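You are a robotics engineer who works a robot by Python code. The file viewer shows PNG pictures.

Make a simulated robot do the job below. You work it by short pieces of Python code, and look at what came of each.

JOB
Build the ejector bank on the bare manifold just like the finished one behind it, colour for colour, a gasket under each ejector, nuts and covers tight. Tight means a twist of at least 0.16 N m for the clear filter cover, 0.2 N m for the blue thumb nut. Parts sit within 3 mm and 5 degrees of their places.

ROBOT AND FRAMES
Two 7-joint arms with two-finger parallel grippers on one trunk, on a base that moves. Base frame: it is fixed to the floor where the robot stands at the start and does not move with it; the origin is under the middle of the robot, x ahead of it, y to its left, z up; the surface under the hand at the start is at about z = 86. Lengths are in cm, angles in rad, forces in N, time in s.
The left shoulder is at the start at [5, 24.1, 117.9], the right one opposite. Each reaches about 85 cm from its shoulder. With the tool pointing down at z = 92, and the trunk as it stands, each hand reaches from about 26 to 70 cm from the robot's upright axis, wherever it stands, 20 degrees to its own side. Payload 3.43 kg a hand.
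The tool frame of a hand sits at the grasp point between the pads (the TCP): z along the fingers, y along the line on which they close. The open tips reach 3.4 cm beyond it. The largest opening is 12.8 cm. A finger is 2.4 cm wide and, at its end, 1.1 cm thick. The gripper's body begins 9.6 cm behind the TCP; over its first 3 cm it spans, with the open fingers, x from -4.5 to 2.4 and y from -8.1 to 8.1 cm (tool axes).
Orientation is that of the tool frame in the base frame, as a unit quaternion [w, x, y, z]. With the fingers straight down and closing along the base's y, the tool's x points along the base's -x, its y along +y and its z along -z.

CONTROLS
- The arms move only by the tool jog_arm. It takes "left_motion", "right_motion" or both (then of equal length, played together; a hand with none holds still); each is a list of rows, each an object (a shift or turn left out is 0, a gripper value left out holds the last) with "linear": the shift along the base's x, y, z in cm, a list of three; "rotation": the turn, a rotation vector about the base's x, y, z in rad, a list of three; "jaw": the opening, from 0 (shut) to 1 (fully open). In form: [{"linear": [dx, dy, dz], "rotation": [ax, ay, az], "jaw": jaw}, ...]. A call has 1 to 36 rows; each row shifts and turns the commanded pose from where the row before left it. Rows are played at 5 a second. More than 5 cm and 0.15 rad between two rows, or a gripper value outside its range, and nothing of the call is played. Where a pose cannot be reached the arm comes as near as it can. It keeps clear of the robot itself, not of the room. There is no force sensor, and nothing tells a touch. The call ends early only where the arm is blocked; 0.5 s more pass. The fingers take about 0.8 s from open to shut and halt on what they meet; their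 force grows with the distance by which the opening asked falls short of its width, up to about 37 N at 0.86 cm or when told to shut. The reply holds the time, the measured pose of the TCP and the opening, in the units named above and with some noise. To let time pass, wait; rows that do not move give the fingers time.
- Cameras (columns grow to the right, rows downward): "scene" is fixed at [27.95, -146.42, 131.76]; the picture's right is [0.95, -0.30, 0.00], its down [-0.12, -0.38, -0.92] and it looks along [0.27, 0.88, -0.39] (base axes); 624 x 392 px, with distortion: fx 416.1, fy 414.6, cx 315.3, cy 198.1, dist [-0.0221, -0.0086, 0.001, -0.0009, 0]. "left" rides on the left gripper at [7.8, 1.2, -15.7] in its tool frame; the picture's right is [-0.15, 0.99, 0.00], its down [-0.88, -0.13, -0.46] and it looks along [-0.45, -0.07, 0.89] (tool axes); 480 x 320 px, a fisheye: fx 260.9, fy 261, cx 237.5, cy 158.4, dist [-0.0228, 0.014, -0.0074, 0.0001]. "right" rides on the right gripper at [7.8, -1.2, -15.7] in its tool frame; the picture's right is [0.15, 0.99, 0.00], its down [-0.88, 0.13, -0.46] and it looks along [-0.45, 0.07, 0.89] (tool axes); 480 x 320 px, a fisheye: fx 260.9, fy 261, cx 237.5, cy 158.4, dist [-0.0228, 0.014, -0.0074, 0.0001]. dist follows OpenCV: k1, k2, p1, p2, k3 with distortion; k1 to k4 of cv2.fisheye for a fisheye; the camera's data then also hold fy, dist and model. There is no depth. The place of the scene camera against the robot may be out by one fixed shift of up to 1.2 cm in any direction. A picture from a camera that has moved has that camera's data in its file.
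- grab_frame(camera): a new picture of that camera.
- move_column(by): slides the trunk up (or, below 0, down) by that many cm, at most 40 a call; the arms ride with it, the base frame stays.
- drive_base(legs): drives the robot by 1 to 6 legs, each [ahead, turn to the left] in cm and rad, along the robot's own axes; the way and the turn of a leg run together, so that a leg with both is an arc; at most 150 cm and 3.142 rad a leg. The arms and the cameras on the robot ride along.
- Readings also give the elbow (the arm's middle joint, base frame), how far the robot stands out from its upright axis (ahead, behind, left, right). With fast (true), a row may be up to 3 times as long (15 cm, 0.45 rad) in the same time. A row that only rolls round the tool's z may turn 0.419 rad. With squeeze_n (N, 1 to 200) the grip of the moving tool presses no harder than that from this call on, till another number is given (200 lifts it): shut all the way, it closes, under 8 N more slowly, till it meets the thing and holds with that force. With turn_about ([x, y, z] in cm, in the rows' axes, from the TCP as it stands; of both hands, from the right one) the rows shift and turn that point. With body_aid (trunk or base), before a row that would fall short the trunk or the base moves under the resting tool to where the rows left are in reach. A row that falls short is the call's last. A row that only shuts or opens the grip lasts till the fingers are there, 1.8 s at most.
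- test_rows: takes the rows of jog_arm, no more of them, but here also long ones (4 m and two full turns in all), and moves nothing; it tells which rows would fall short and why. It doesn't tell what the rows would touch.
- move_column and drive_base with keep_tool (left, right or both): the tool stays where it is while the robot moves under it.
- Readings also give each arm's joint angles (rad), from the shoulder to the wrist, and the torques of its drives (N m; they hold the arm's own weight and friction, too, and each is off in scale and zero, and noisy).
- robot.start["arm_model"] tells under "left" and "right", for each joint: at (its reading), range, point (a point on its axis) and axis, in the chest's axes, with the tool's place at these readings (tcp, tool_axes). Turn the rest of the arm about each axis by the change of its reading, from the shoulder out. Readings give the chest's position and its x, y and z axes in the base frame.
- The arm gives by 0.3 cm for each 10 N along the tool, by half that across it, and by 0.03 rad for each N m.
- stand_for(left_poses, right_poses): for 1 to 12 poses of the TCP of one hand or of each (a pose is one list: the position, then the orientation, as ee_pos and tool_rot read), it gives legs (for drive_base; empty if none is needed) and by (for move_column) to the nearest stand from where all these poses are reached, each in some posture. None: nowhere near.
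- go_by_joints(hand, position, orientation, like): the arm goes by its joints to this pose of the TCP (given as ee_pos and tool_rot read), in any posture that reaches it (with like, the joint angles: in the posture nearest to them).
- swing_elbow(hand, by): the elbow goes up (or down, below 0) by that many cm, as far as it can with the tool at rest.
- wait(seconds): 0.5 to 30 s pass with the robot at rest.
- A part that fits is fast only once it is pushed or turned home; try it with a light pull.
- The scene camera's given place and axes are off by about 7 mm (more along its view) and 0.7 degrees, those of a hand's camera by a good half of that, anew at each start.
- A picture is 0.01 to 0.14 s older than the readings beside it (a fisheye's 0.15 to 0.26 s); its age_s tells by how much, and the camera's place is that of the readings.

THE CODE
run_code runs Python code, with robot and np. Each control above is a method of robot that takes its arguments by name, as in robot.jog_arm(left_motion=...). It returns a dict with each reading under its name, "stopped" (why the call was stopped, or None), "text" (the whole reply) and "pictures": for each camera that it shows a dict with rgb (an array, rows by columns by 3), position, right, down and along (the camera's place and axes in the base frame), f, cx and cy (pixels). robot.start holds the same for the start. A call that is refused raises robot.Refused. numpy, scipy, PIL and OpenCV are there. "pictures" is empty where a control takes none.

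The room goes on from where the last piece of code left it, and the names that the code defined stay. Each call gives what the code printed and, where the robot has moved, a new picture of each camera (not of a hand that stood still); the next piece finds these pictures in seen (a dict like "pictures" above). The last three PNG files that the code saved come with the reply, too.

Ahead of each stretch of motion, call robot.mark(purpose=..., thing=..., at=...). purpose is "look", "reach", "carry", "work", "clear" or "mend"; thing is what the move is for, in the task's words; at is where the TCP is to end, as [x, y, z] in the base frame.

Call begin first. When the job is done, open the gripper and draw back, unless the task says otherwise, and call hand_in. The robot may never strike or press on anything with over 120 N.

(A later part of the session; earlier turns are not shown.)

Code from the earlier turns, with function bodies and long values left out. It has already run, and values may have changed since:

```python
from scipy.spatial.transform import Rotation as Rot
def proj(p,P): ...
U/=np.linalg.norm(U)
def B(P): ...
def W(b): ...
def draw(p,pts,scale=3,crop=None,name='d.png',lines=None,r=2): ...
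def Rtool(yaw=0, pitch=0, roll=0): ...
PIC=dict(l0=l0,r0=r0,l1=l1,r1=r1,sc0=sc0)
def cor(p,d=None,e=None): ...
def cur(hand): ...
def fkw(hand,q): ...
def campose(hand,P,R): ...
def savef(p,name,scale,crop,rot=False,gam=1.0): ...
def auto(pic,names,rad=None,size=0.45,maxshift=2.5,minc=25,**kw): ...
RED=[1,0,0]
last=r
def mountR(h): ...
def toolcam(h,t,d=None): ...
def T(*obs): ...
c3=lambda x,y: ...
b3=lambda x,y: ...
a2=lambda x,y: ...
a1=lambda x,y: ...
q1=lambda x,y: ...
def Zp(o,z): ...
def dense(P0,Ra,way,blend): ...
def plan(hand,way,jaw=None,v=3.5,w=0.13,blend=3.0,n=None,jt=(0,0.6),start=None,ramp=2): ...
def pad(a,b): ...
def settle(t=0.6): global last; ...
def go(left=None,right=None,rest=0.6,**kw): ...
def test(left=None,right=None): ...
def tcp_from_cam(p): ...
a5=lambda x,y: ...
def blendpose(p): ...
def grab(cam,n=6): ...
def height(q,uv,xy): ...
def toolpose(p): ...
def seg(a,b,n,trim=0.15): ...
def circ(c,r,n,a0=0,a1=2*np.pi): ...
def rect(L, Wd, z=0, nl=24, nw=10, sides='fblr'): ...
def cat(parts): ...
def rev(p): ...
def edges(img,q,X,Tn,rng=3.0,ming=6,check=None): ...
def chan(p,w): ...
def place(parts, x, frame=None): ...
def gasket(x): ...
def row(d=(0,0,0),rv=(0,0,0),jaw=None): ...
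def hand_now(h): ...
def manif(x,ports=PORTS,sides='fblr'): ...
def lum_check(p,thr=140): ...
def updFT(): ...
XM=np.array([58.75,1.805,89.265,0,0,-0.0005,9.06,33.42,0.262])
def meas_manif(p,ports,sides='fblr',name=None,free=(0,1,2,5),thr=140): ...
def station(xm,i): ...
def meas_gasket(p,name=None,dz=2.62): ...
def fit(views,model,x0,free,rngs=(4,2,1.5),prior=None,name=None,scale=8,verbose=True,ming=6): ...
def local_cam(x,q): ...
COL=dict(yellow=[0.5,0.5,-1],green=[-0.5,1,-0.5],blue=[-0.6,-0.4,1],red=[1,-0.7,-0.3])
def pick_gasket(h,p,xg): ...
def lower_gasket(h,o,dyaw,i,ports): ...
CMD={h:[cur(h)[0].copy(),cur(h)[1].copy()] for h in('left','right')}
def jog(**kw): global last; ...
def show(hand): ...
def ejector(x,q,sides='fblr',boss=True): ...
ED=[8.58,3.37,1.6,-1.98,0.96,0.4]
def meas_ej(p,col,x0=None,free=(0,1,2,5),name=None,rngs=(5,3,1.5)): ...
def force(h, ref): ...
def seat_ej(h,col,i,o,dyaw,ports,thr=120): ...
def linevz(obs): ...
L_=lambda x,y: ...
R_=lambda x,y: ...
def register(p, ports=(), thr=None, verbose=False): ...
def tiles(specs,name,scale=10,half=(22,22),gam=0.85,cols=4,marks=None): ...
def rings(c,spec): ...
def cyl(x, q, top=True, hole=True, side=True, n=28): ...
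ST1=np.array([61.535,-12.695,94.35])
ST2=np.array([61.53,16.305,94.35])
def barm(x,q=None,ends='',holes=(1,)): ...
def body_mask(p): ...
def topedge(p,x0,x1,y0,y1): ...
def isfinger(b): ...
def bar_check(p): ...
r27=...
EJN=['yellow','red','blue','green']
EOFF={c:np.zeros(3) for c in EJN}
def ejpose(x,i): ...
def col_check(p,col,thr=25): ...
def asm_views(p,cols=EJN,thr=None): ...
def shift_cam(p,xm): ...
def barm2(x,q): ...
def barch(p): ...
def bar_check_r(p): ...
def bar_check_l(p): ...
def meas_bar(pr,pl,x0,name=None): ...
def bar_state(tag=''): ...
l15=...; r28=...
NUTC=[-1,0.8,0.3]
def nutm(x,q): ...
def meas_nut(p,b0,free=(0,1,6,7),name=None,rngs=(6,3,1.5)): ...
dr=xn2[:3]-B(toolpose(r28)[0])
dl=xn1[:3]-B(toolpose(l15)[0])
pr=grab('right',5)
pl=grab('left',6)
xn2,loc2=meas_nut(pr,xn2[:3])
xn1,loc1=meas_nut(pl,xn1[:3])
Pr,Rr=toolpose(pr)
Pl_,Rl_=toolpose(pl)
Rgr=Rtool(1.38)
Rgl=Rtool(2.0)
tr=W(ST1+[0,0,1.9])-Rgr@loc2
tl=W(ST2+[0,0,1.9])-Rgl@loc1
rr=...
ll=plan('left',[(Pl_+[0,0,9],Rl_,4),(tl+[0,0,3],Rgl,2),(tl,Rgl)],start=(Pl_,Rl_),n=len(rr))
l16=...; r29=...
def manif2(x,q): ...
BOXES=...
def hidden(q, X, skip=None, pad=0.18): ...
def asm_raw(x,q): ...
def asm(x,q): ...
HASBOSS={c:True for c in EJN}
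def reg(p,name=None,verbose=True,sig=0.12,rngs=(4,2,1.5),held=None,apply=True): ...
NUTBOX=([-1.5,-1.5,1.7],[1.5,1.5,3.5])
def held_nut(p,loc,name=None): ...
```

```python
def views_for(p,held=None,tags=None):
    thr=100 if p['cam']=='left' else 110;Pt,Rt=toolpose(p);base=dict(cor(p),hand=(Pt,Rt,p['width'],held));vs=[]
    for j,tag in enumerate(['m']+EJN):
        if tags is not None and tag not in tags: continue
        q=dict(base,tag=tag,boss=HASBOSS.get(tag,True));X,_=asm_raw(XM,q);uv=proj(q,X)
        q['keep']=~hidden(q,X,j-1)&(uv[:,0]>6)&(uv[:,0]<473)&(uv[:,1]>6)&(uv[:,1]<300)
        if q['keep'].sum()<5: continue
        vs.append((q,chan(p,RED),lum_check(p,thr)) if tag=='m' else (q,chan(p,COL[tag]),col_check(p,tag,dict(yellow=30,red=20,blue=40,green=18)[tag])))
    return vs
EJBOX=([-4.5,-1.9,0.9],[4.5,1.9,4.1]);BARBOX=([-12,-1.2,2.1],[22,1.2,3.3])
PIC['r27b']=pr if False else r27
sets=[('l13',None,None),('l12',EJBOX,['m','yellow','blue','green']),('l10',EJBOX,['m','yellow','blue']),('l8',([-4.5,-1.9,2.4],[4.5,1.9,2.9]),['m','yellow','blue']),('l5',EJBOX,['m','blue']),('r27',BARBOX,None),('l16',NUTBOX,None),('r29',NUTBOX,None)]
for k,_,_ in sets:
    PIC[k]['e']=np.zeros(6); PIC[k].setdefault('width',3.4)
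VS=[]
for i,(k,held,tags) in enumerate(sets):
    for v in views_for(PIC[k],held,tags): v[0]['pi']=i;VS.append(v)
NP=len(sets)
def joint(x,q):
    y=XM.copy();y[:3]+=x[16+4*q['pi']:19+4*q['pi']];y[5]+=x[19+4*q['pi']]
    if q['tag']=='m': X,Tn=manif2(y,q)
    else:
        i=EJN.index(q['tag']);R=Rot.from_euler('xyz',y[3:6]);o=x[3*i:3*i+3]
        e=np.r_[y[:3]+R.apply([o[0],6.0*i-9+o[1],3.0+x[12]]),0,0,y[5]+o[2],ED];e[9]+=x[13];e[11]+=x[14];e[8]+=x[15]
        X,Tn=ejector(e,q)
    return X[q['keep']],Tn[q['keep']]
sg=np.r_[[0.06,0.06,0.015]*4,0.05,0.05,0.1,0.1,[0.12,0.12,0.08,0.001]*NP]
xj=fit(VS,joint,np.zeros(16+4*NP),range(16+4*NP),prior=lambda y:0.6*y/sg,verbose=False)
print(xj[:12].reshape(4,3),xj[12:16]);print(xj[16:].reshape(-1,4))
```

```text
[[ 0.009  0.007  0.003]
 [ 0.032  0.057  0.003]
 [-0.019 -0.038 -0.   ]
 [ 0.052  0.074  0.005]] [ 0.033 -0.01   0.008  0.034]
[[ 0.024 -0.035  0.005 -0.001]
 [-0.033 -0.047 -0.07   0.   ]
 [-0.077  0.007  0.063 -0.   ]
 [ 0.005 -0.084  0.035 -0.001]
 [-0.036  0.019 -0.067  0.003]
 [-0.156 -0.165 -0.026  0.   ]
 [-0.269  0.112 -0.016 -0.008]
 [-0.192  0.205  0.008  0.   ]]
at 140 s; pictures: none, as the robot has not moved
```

```python
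for i,c in enumerate(EJN): EOFF[c]=xj[3*i:3*i+3].copy()
ED[3]=-1.99;ED[2]=1.63
def ejpose(x,i):
    R=Rot.from_euler('xyz',x[3:6]);o=EOFF[EJN[i]]
    return np.r_[x[:3]+R.apply([o[0],6.0*i-9+o[1],3.02]),x[3],x[4],x[5]+o[2],ED]
def reg(p,name=None,verbose=True,sig=(0.15,0.15,0.08),rngs=(4,2,1.5),held=None):
    p['e']=np.zeros(6);vs=views_for(p,held);Pt,Rt=toolpose(p);b=B(Pt)
    def pr_(y):
        loc=y[:3]+Rot.from_euler('z',y[5]-XM[5]).apply(b-XM[:3])-b
        return np.r_[loc/np.array(sig),(y[5]-XM[5])/0.003]*0.6
    xm=fit(vs,asm,XM,(0,1,2,5),prior=pr_,verbose=verbose,rngs=rngs)
    if name:
        pts=np.vstack([asm(xm,v[0])[0] for v in vs]);uv=proj(vs[0][0],pts);c0=np.clip(uv.min(0).astype(int)-15,0,None);c1=uv.max(0).astype(int)+15
        draw(vs[0][0],pts,int(min(8,1500//(c1[0]-c0[0]),1100//(c1[1]-c0[1]))),(*c0,*c1),name,r=1)
    shift_cam(p,xm);print('  tool moved by reg',B(toolpose(p)[0])-b)
    return xm
reg(r29,held=NUTBOX);reg(l16,held=NUTBOX)
o_r=ST1-held_nut(r29,loc2);o_l=ST2-held_nut(l16,loc1);print('right',o_r,'left',o_l)
mk=lambda q:np.vstack([rings(s_,[(94.35,0.31)]) for s_ in(ST1,ST2)]+[W(seg([61.53+a,-14.36,93.08],[61.53+a,17.97,93.08],120)[0]) for a in(-1,1)]+[W(seg([60.53,-14.36,93.08],[62.53,-14.36,93.08],8)[0])])
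tiles([(r29,W(ST1)),(l16,W(ST2))],'a.png',10,(36,50),marks=mk)
```

```text
fit n [33, 16, 5] med 0.21 x [58.533  2.005 89.289  0.     0.     0.003  9.06  33.42   0.262]
  tool moved by reg [ 0.169 -0.209 -0.024]
fit n [26, 37, 74] med 0.22 x [58.476  1.917 89.258  0.     0.    -0.009  9.06  33.42   0.262]
  tool moved by reg [ 0.146 -0.085  0.007]
nut [ 61.331 -12.788  96.207] r [1.293 0.443] in tool [ 0.044 -0.001  1.87 ]
nut [61.675 16.378 96.077] r [1.276 0.427] in tool [-0.058  0.007  1.885]
right [ 0.204  0.093 -1.857] left [-0.145 -0.073 -1.727]
tile origin 202 85
tile origin 205 76
at 140 s; pictures: a.png
```

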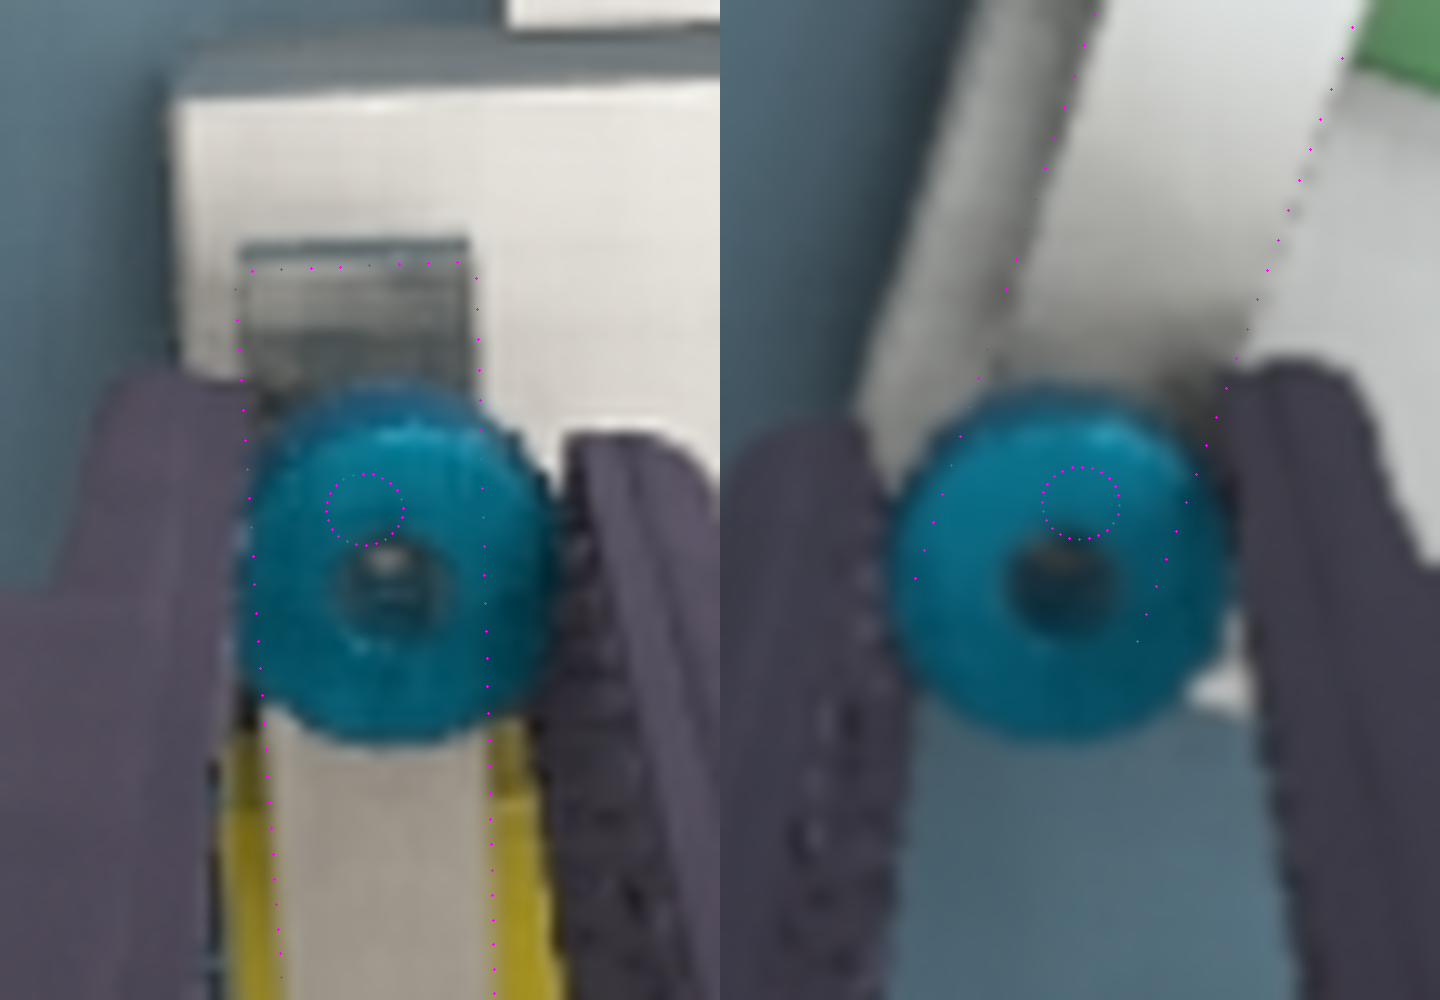

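```python
go(left=[row((-0.19,-0.07,-0.03)),row()],right=[row((0.12,0.12,-0.2)),row()])
pr=grab('right',5);pl=grab('left',6)
reg(pr,held=NUTBOX);reg(pl,held=NUTBOX)
o_r=ST1-held_nut(pr,loc2);o_l=ST2-held_nut(pl,loc1);print('right',o_r,'left',o_l)
```

```text
left B [61.35 16.11 97.99] rot [ 0.003 -0.002  2.004] w 2.48 | err [-0.04 -0.07  0.08] [ 0.005  0.005 -0.   ] chest [ 24.63 -14.3  118.15] 
    q [ 1.8   0.94 -1.73  1.98  1.7  -1.54  2.85] tq [11.17, -1.19, 5.33, -0.6, -0.01, 0.03, 0.04] t 141.2
right B [ 61.47 -12.58  97.95] rot [0.008 0.006 1.383] w 2.34 | err [ 0.1  -0.01 -0.04] [-0.003  0.007 -0.001] chest [ 24.63 -14.3  118.15] 
    q [ 1.64  0.43 -1.53  1.98 -1.48  1.61 -2.79] tq [11.24, 0.43, 5.64, -0.6, -0.03, 0.0, 0.05] t 141.2
fit n [32, 23, 5] med 0.20 x [58.644  1.921 89.301  0.     0.     0.     9.06  33.42   0.262]
  tool moved by reg [ 0.092 -0.119 -0.036]
fit n [28, 39, 74] med 0.23 x [58.54   1.807 89.266  0.     0.    -0.008  9.06  33.42   0.262]
  tool moved by reg [ 0.1    0.02  -0.001]
nut [ 61.516 -12.672  96.032] r [1.298 0.44 ] in tool [ 0.047 -0.005  1.87 ]
nut [61.496 16.287 96.051] r [1.272 0.429] in tool [-0.059  0.007  1.885]
right [ 0.019 -0.023 -1.682] left [ 0.034  0.018 -1.701]
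at 141 s; pictures: scene
```

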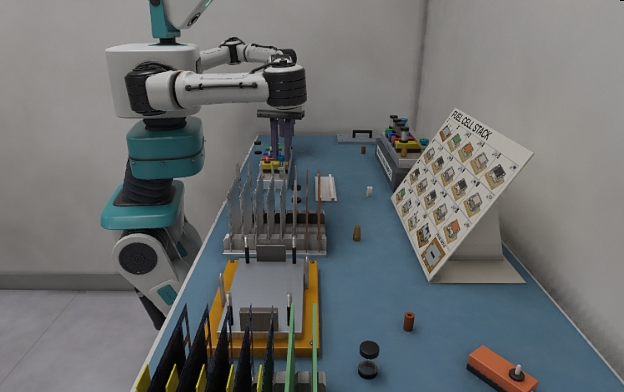

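```python
refr=last['right_joint torques'];refl=last['left_joint torques']
def nut_state(name=None):
    pr=grab('right',4);pl=grab('left',5)
    reg(pr,held=NUTBOX,verbose=False);reg(pl,held=NUTBOX,verbose=False)
    a=ST1-held_nut(pr,loc2);b=ST2-held_nut(pl,loc1);print('right',a,force('right',refr),'left',b,force('left',refl))
    if name: tiles([(pr,W(ST1)),(pl,W(ST2))],name,10,(36,40))
    return pr,pl
rows=[row((0,0,-0.15)),row((0,0,-0.2)),row((0,0,-0.2)),row((0,0,-0.15))]
go(left=rows,right=rows,rest=0.5)
_=nut_state('a.png')
```

```text
left B [61.38 16.25 97.19] rot [-0.002 -0.003  1.995] w 2.48 | err [-0.01  0.07 -0.02] [ 0.003  0.001 -0.009] chest [ 24.64 -14.29 118.14] 
    q [ 1.78  0.94 -1.74  1.99  1.68 -1.52  2.84] tq [10.43, -0.92, 5.1, 0.18, 0.67, 0.12, 0.04] t 143.0
right B [ 61.38 -12.55  97.26] rot [0.008 0.006 1.383] w 2.34 | err [ 0.01  0.02 -0.03] [-0.003  0.007 -0.001] chest [ 24.64 -14.29 118.14] 
    q [ 1.63  0.43 -1.54  1.98 -1.5   1.6  -2.78] tq [11.56, -0.26, 6.08, -0.63, -0.09, -0.33, 0.05] t 143.0
  tool moved by reg [ 0.122 -0.058  0.017]
  tool moved by reg [0.049 0.014 0.006]
nut [ 61.488 -12.599  95.322] r [1.283 0.438] in tool [ 0.033 -0.003  1.871]
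nut [61.451 16.342 95.335] r [1.278 0.425] in tool [-0.062  0.008  1.885]
right [ 0.047 -0.096 -0.972] (array([ 0.2, -1.8, -0.5]), array([ 0.09,  0.06, -0.  ])) left [ 0.079 -0.037 -0.985] (array([2.3, 1.1, 0.5]), array([ 0.25,  0.08, -0.  ]))
tile origin 204 98
tile origin 202 89
at 143 s; pictures: scene, right, left, a.png
```

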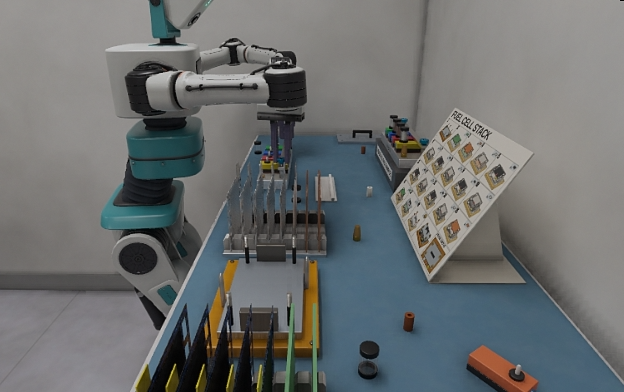

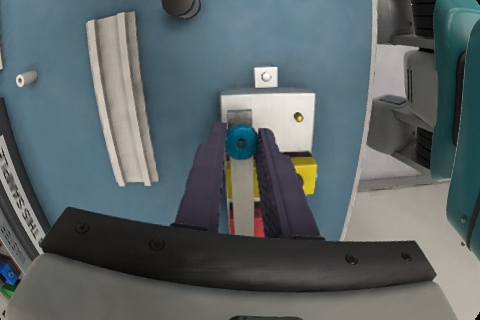

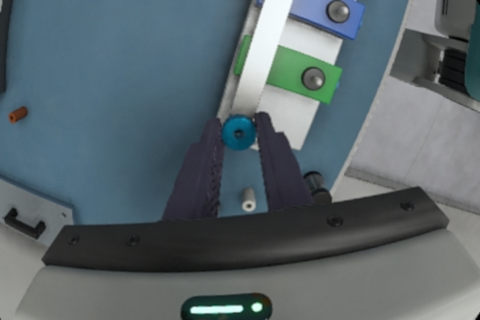

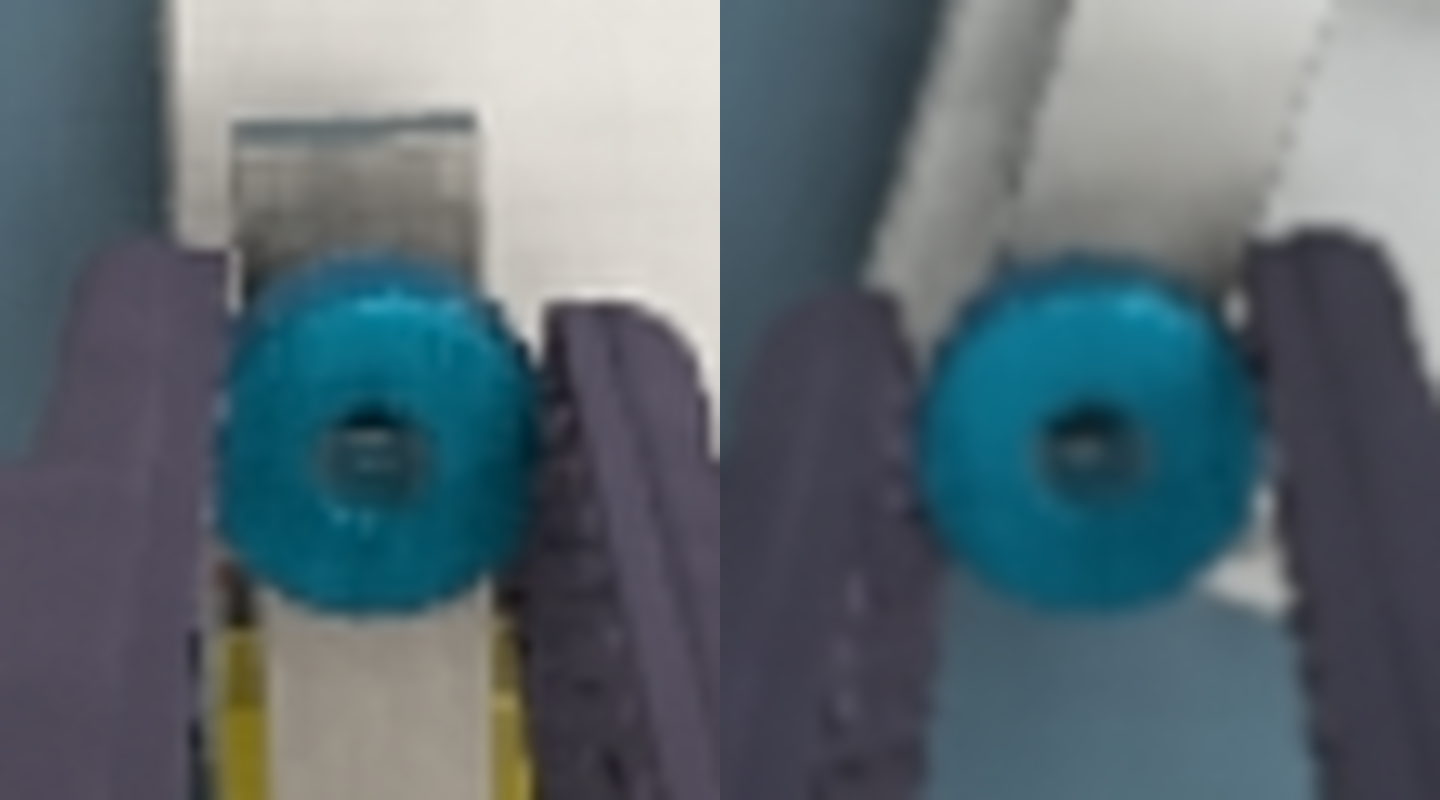

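```python
go(left=[row((0.06,0.02,-0.15)),row((0,0,-0.2)),row((0,0,-0.2)),row((0,0,-0.15))],right=[row((0.02,-0.06,-0.15)),row((0,0,-0.2)),row((0,0,-0.2)),row((0,0,-0.15))],rest=0.5)
_=nut_state('a.png')
```

```text
left B [61.45 16.31 96.91] rot [-0.004 -0.008  1.995] w 2.49 | err [-0.01  0.11  0.4 ] [ 0.006 -0.003 -0.008] chest [ 24.6  -14.22 118.16] 
    q [ 1.77  0.94 -1.74  1.99  1.67 -1.52  2.85] tq [8.52, -1.67, 3.31, 0.74, 0.94, 0.2, 0.01] t 144.4
right B [ 61.38 -12.59  96.89] rot [0.006 0.003 1.381] w 2.34 | err [-0.01  0.05  0.3 ] [-0.002  0.004 -0.004] chest [ 24.6  -14.22 118.16] 
    q [ 1.62  0.43 -1.54  1.98 -1.51  1.59 -2.79] tq [9.97, 0.0, 4.03, -1.27, -0.9, -0.23, 0.03] t 144.4
  tool moved by reg [ 0.119 -0.115  0.009]
  tool moved by reg [ 0.053 -0.086 -0.071]
nut [ 61.515 -12.657  95.012] r [1.282 0.435] in tool [0.036 0.003 1.871]
nut [61.512 16.392 94.984] r [1.283 0.423] in tool [-0.075  0.006  1.885]
right [ 0.02  -0.038 -0.662] (array([-2.6, -2.3,  6.9]), array([ 0.17,  0.2 , -0.02])) left [ 0.018 -0.087 -0.634] (array([2.6, 2.5, 6.1]), array([0.16, 0.02, 0.03]))
tile origin 204 100
tile origin 203 90
at 144 s; pictures: scene, right, left, a.png
```

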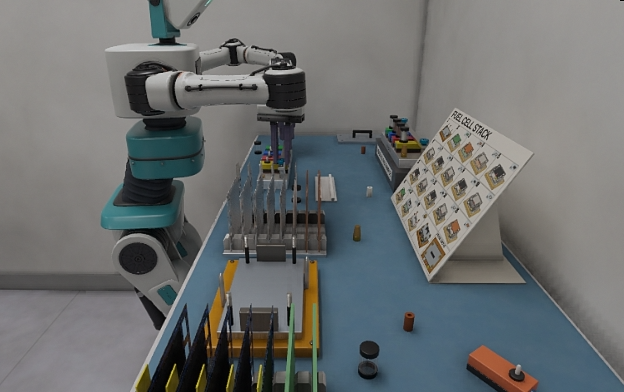

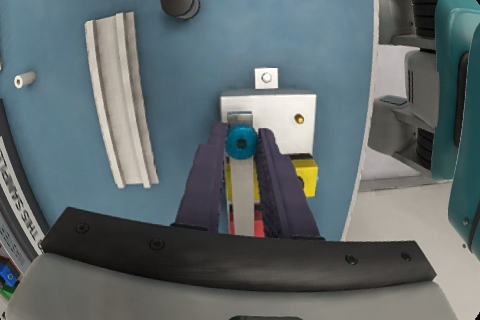

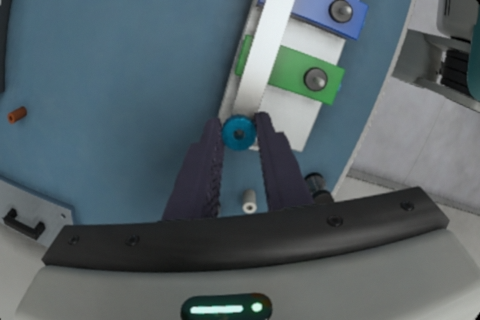

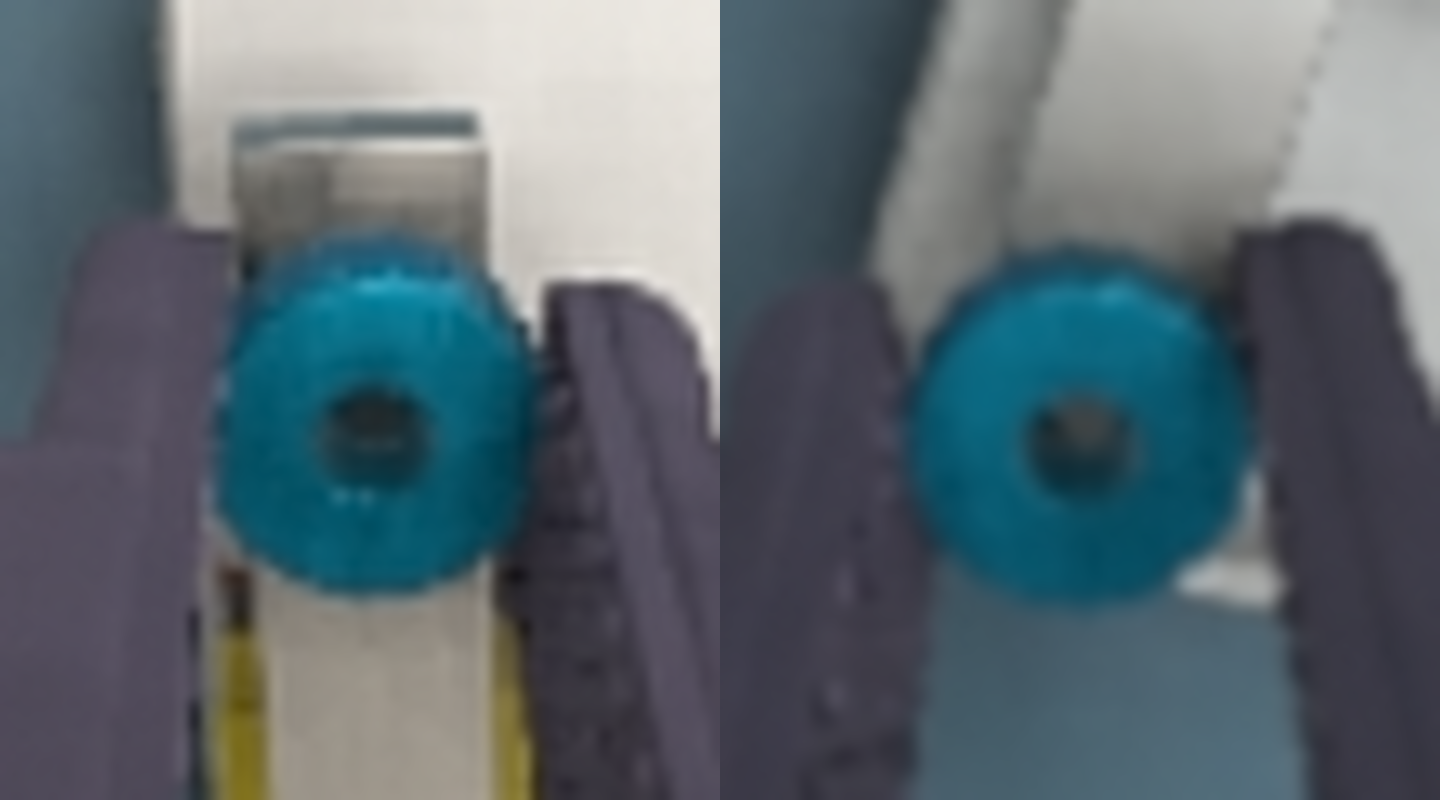

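```python
TURN=dict(left=0.0,right=0.0)
def roll_rows(h,ang,step=0.3):
    n=int(np.ceil(abs(ang)/step));ax=CMD[h][1][:,2];ax=cur(h)[1][:,2]
    return [dict(linear=[0,0,0],rotation=(ax*ang/n).tolist()) for _ in range(n)]   # positive: clockwise seen from above
def tstate(h,ref):
    print(h,'turned %.2f'%TURN[h],'z',last[h+'_ee_pos'][2],'q7',last[h+'_joint angles'][6],'tq7',last[h+'_joint torques'][6],'w',last[h+'_width'],force(h,ref))
robot.mark(purpose='work',thing='the two blue thumb nuts',at=cur('right')[0].tolist())
go(left=roll_rows('left',2.4),right=roll_rows('right',2.4),rest=0)
for h,ref_ in(('left',refl),('right',refr)): TURN[h]+=2.4;tstate(h,ref_)
```

```text
left B [61.51 16.11 96.74] rot [ 0.014 -0.012 -0.399] w 2.51 | err [ 0.05 -0.08  0.23] [ 0.001 -0.011 -0.003] chest [ 24.66 -14.27 117.75] 
    q [ 1.74  0.94 -1.69  2.    1.65 -1.55  0.46] tq [8.63, -1.32, 4.06, 0.9, 1.17, 0.26, -0.04] t 146.5
right B [ 61.52 -12.79  96.95] rot [-0.004  0.001 -1.019] w 2.34 | err [ 0.12 -0.16  0.36] [-0.001 -0.004 -0.003] chest [ 24.66 -14.27 117.75] 
    q [ 1.69  0.43 -1.61  1.98 -1.46  1.54 -0.39] tq [9.76, -1.66, 4.61, -1.41, -0.6, -1.32, 0.11] t 146.5
left turned 2.40 z 96.74 q7 0.464 tq7 -0.04 w 2.51 (array([3.4, 2.6, 4.1]), array([0.33, 0.07, 0.08]))
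right turned 2.40 z 96.95 q7 -0.391 tq7 0.11 w 2.34 (array([-1.6, -7.2,  7.6]), array([ 0.3 , -0.03,  0.06]))
at 146 s; pictures: scene, right, left
```

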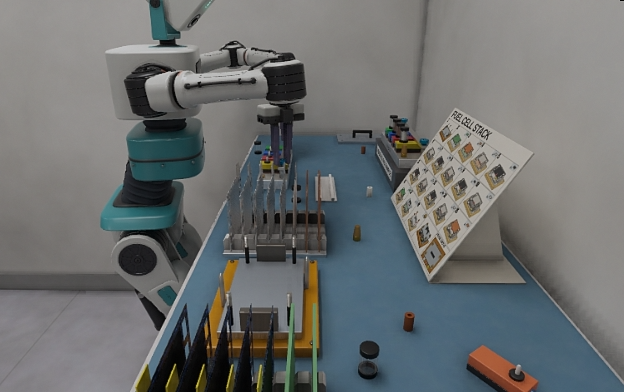

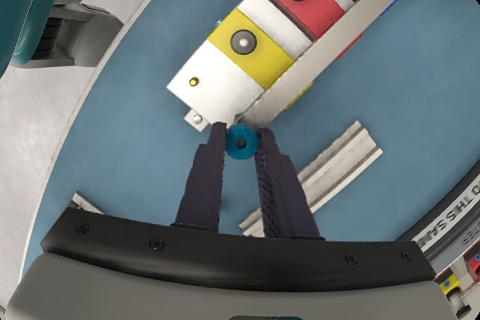

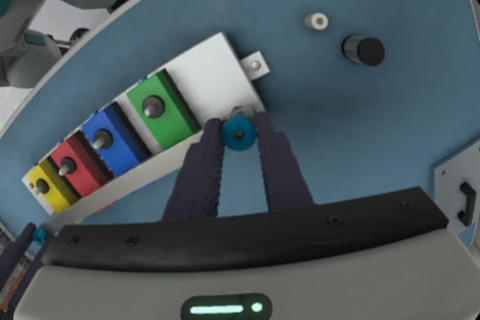

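```python
_=nut_state()
go(left=[row((0.07,0.04,-0.1))]+roll_rows('left',1.5),right=[row((-0.02,-0.14,0))]+roll_rows('right',1.5),rest=0)
for h,ref_ in(('left',refl),('right',refr)): TURN[h]+=1.5;tstate(h,ref_)
_=nut_state('a.png')
```

```text
tool moved by reg [-0.023  0.027 -0.01 ]
  tool moved by reg [-0.101  0.154  0.121]
nut [ 61.525 -12.746  94.983] r [1.275 0.424] in tool [ 0.035 -0.016  1.87 ]
nut [61.532 16.353 95.008] r [1.287 0.419] in tool [-0.09   0.011  1.885]
right [ 0.01   0.051 -0.633] (array([-1.6, -7.2,  7.6]), array([ 0.3 , -0.03,  0.06])) left [-0.002 -0.048 -0.658] (array([3.4, 2.6, 4.1]), array([0.33, 0.07, 0.08]))
left B [61.5  16.08 96.69] rot [ 0.022  0.01  -1.902] w 2.51 | err [-0.03 -0.16  0.28] [-0.004  0.003 -0.006] chest [ 24.54 -14.25 117.76] 
    q [ 1.71  0.93 -1.66  1.99  1.64 -1.57 -1.03] tq [9.55, -1.19, 4.35, -0.67, 0.02, 0.28, -0.03] t 148.1
right B [ 61.26 -12.77  96.78] rot [-0.006  0.004 -2.517] w 2.34 | err [-0.11  0.    0.19] [ 0.001  0.003 -0.002] chest [ 24.54 -14.25 117.76] 
    q [ 1.75  0.43 -1.67  1.99 -1.43  1.48  1.1 ] tq [10.69, 1.6, 4.55, -2.71, -1.64, -0.02, 0.1] t 148.1
left turned 3.90 z 96.69 q7 -1.035 tq7 -0.03 w 2.51 (array([-0.9,  0.1,  4.2]), array([ 0.16, -0.07,  0.07]))
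right turned 3.90 z 96.78 q7 1.105 tq7 0.1 w 2.34 (array([-7. , -1.3,  5.2]), array([ 0.03, -0.05,  0.05]))
  tool moved by reg [0.19  0.085 0.042]
  tool moved by reg [0.183 0.203 0.023]
nut [ 61.561 -12.747  94.965] r [1.275 0.449] in tool [ 0.018 -0.006  1.87 ]
nut [61.58  16.338 94.878] r [1.284 0.454] in tool [-0.086 -0.     1.884]
right [-0.026  0.052 -0.615] (array([-7. , -1.3,  5.2]), array([ 0.03, -0.05,  0.05])) left [-0.05  -0.033 -0.528] (array([-0.9,  0.1,  4.2]), array([ 0.16, -0.07,  0.07]))
tile origin 204 101
tile origin 202 93
at 148 s; pictures: scene, right, left, a.png
```

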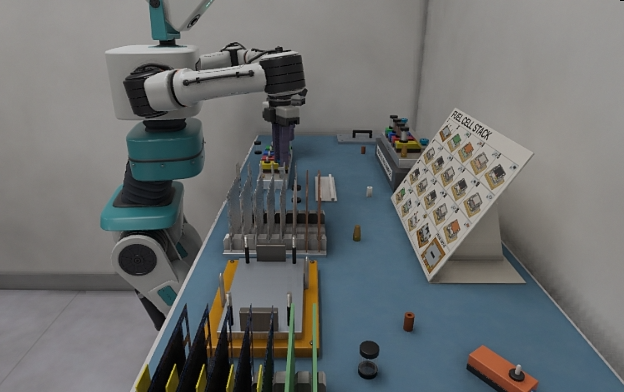

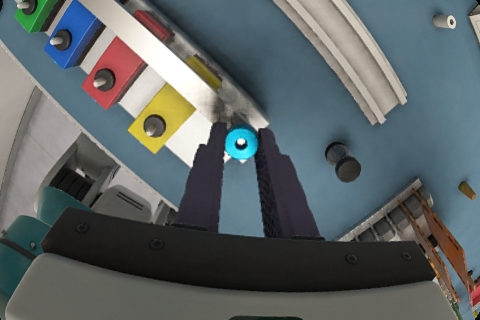

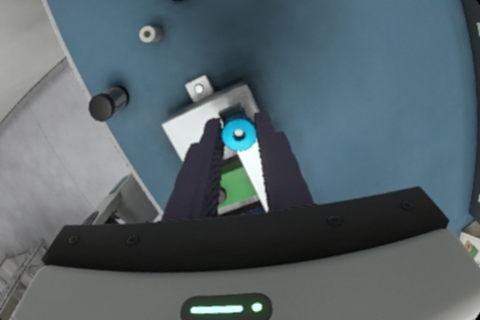

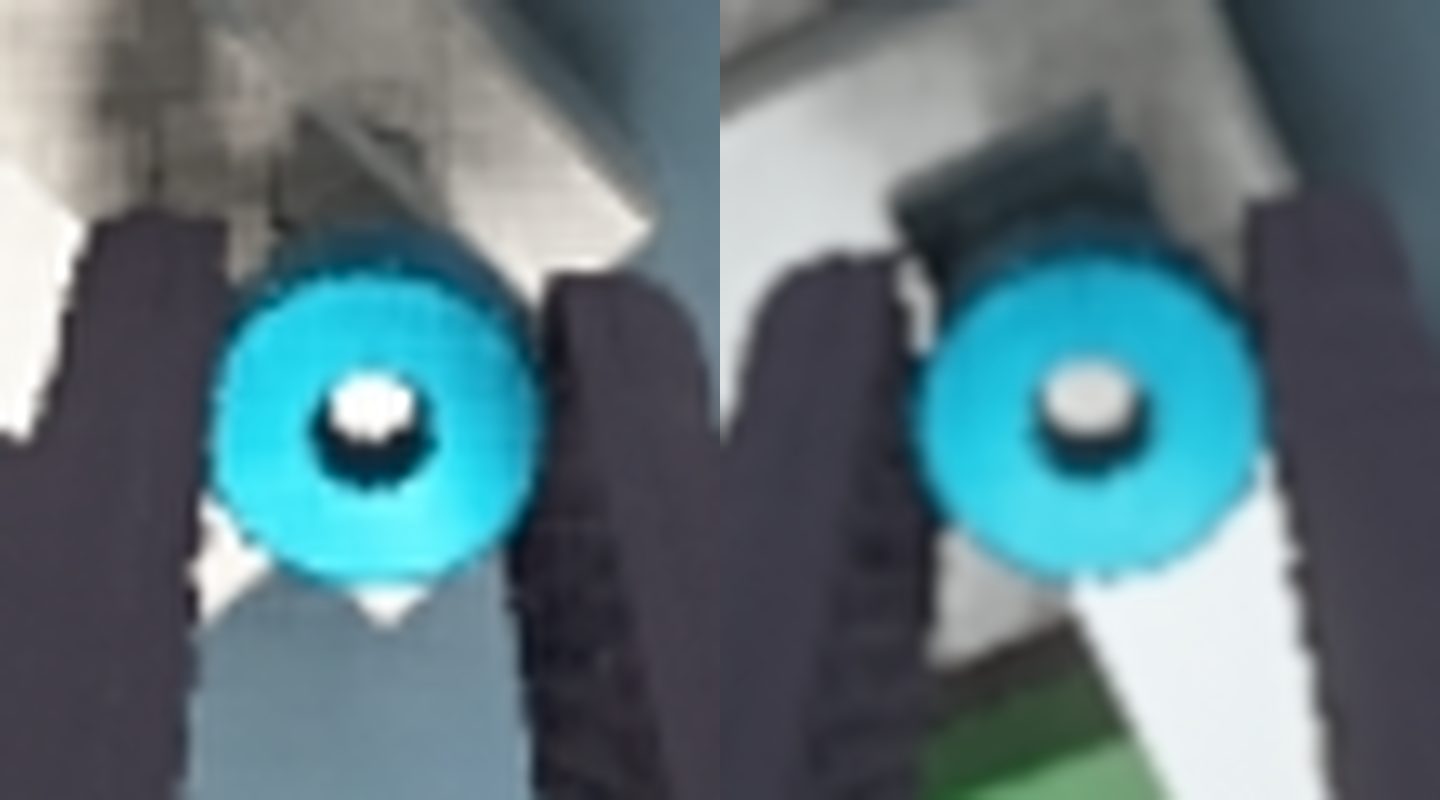

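```python
REF=dict(left=refl,right=refr);BASE7=dict(left=0.03,right=0.045);SGN=dict(left=-1,right=1)
def tq7(h): return SGN[h]*(last[h+'_joint torques'][6]-BASE7[h])
def room(h): return 2.93-SGN[h]*last[h+'_joint angles'][6]
def relieve(h,fz=5.0):
    F,_=force(h,REF[h]);d=np.clip(F[:2]*0.015,-0.12,0.12)*(np.abs(F[:2])>2.0);dz=-np.clip((fz-F[2])*0.04,-0.1,0.15)
    return row((d[0],d[1],dz if abs(dz)>0.05 else 0))
def turn(hands,chunk=0.62,stop=0.16,maxn=10,first=True):
    act=list(hands)
    for k in range(maxn):
        act=[h for h in act if tq7(h)<stop and room(h)>0.12]
        if not act: break
        a={};ang={}
        for h in act:
            ang[h]=min(chunk,room(h));a[h+'_motion']=([relieve(h)] if first and k==0 else [])+roll_rows(h,ang[h],0.32)
        if len(a)==2: a['left_motion'],a['right_motion']=pad(a['left_motion'],a['right_motion'])
        r=jog(**a)
        for h in act: TURN[h]+=ang[h];tstate(h,REF[h])
        if r['stopped']: break
turn(['left','right'])
_=nut_state('a.png')
```

```text
left turned 4.52 z 96.72 q7 -1.651 tq7 0.05 w 2.54 (array([0.3, 0.1, 4.5]), array([ 0.06,  0.29, -0.  ]))
right turned 4.52 z 96.82 q7 1.716 tq7 0.08 w 2.34 (array([-5.5,  1. ,  4.5]), array([ 0.11, -0.18,  0.03]))
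left turned 5.14 z 96.69 q7 -2.271 tq7 0.0 w 2.5 (array([-0.1,  0.5,  4.5]), array([-0.12,  0.28,  0.04]))
right turned 5.14 z 96.74 q7 2.332 tq7 0.11 w 2.34 (array([-5.4, -0.4,  4.2]), array([ 0.37, -0.29,  0.06]))
left turned 5.76 z 96.68 q7 -2.901 tq7 -0.01 w 2.5 (array([-2.3, -3.3,  2.4]), array([0.25, 0.18, 0.05]))
right turned 5.74 z 96.73 q7 2.932 tq7 0.09 w 2.34 (array([-3.3,  2.4,  3.7]), array([ 0.32, -0.23,  0.04]))
  tool moved by reg [ 0.141 -0.078 -0.119]
  tool moved by reg [ 0.075 -0.065  0.021]
nut [ 61.436 -12.656  94.791] r [1.251 0.435] in tool [0.009 0.006 1.871]
nut [61.524 16.37  94.758] r [1.259 0.435] in tool [-0.101 -0.002  1.885]
right [ 0.099 -0.039 -0.441] (array([-3.3,  2.4,  3.7]), array([ 0.32, -0.23,  0.04])) left [ 0.006 -0.065 -0.408] (array([-2.3, -3.3,  2.4]), array([0.25, 0.18, 0.05]))
tile origin 204 101
tile origin 203 92
at 151 s; pictures: scene, right, left, a.png
```

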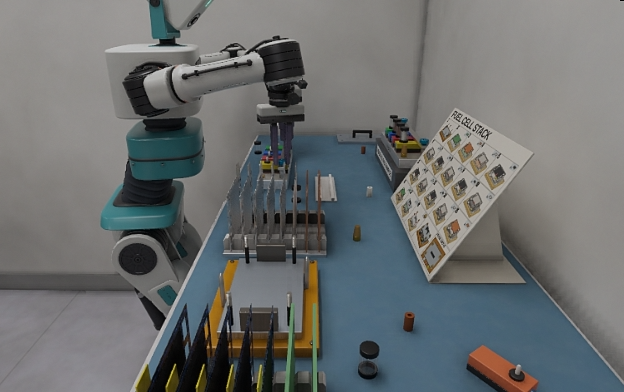

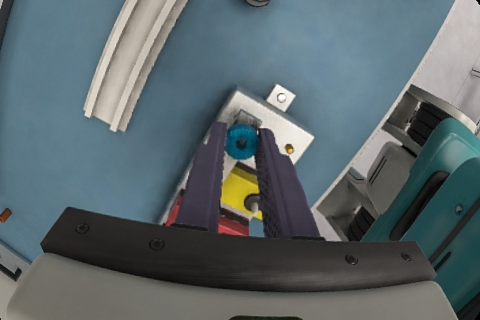

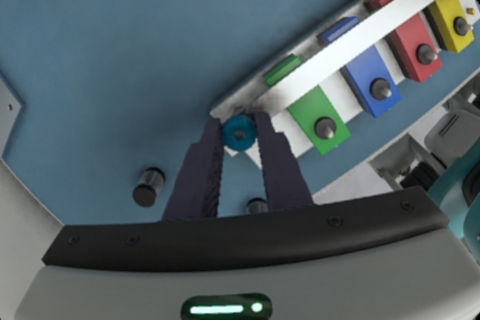

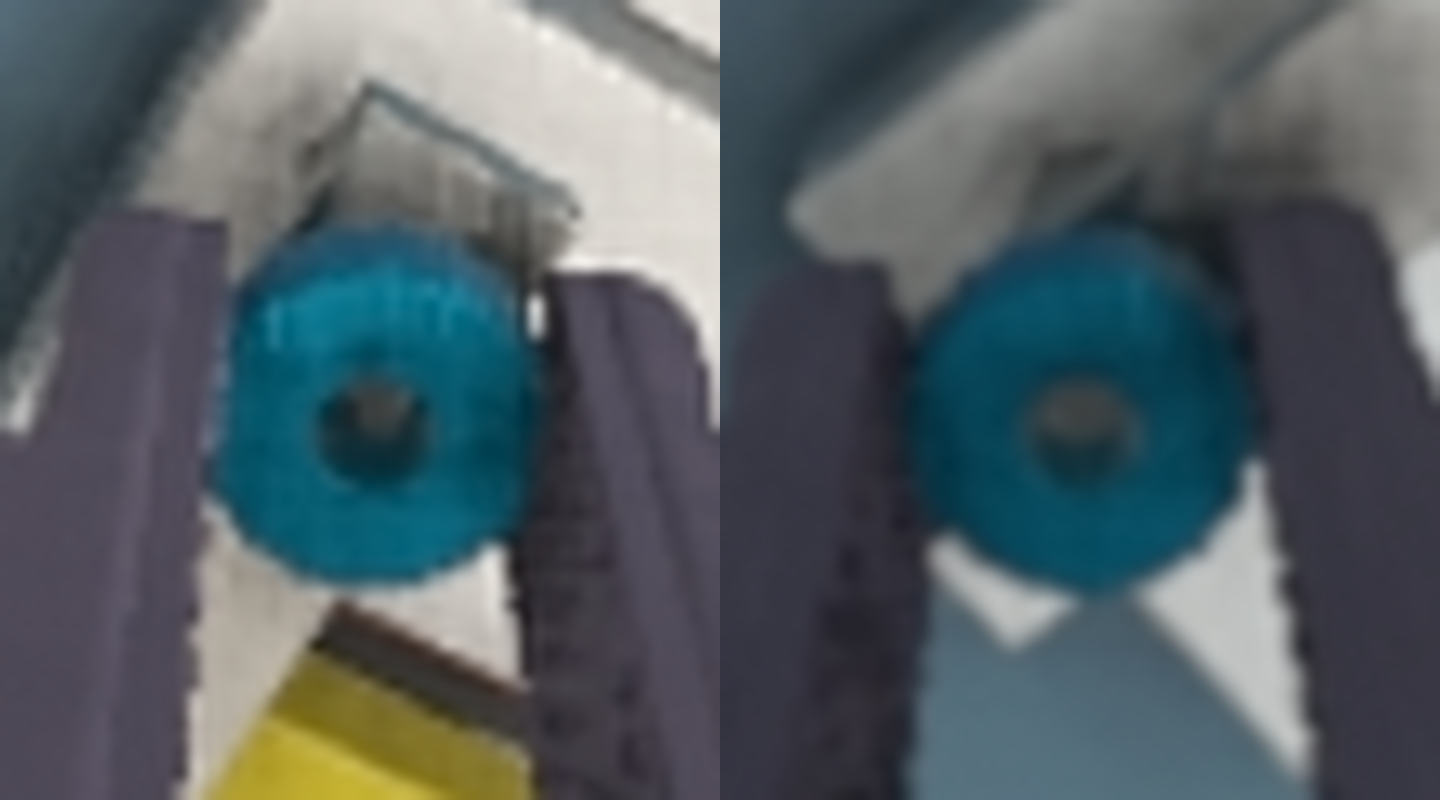

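```python
def regrip_rows(h,ang,openw,lift=0.12):
    dz=cur(h)[0][2]-CMD[h][0][2]+lift-0.03
    F,_=force(h,REF[h]);d=np.clip(F[:2]*0.012,-0.1,0.1)
    return [row((d[0],d[1],dz)),row(jaw=openw)]+roll_rows(h,-ang,0.41)+[row(),row(jaw=0)]
lr=regrip_rows('left',5.7,3.5);rr=regrip_rows('right',5.7,3.5)
jog(left_motion=lr,right_motion=rr,squeeze_n=20);show('left');show('right')
for h in('left','right'): tstate(h,REF[h])
pr=grab('right',4);pl=grab('left',5);tiles([(pr,W(ST1)),(pl,W(ST2))],'a.png',10,(36,40))
loc2[2]+=0.1;loc1[2]+=0.1
reg(pr,held=NUTBOX,verbose=False);reg(pl,held=NUTBOX,verbose=False);held_nut(pr,loc2);held_nut(pl,loc1)
```

```text
left B [61.42 16.2  96.81] rot [-0.    -0.029  1.94 ] w 2.38 | err [-0.08  0.    0.04] [ 0.009  0.001 -0.004] chest [ 24.78 -14.24 117.68] 
    q [ 1.82  0.93 -1.78  2.    1.68 -1.51  2.8 ] tq [11.24, -1.23, 5.39, -0.75, 0.0, -0.05, 0.03] t 156.1
right B [ 61.35 -12.81  96.82] rot [0.008 0.008 1.346] w 2.48 | err [ 0.13 -0.07 -0.  ] [-0.001 -0.002 -0.001] chest [ 24.78 -14.24 117.68] 
    q [ 1.63  0.43 -1.54  1.98 -1.49  1.6  -2.75] tq [11.65, -0.45, 5.3, -0.33, -0.15, 0.0, 0.07] t 156.1
left turned 5.76 z 96.81 q7 2.805 tq7 0.03 w 2.38 (array([-0.2, -0.3, -0.5]), array([ 0.01, -0.1 ,  0.01]))
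right turned 5.74 z 96.82 q7 -2.752 tq7 0.07 w 2.48 (array([ 0.8, -1. ,  0.7]), array([0.22, 0.31, 0.02]))
tile origin 201 101
tile origin 202 90
  tool moved by reg [ 0.208 -0.079  0.03 ]
  tool moved by reg [ 0.087 -0.069 -0.005]
nut [ 61.525 -12.663  94.897] r [1.288 0.431] in tool [-0.119  0.005  1.97 ]
nut [61.504 16.396 94.874] r [1.285 0.422] in tool [-0.175  0.007  1.986]
at 156 s; pictures: scene, right, left, a.png
```

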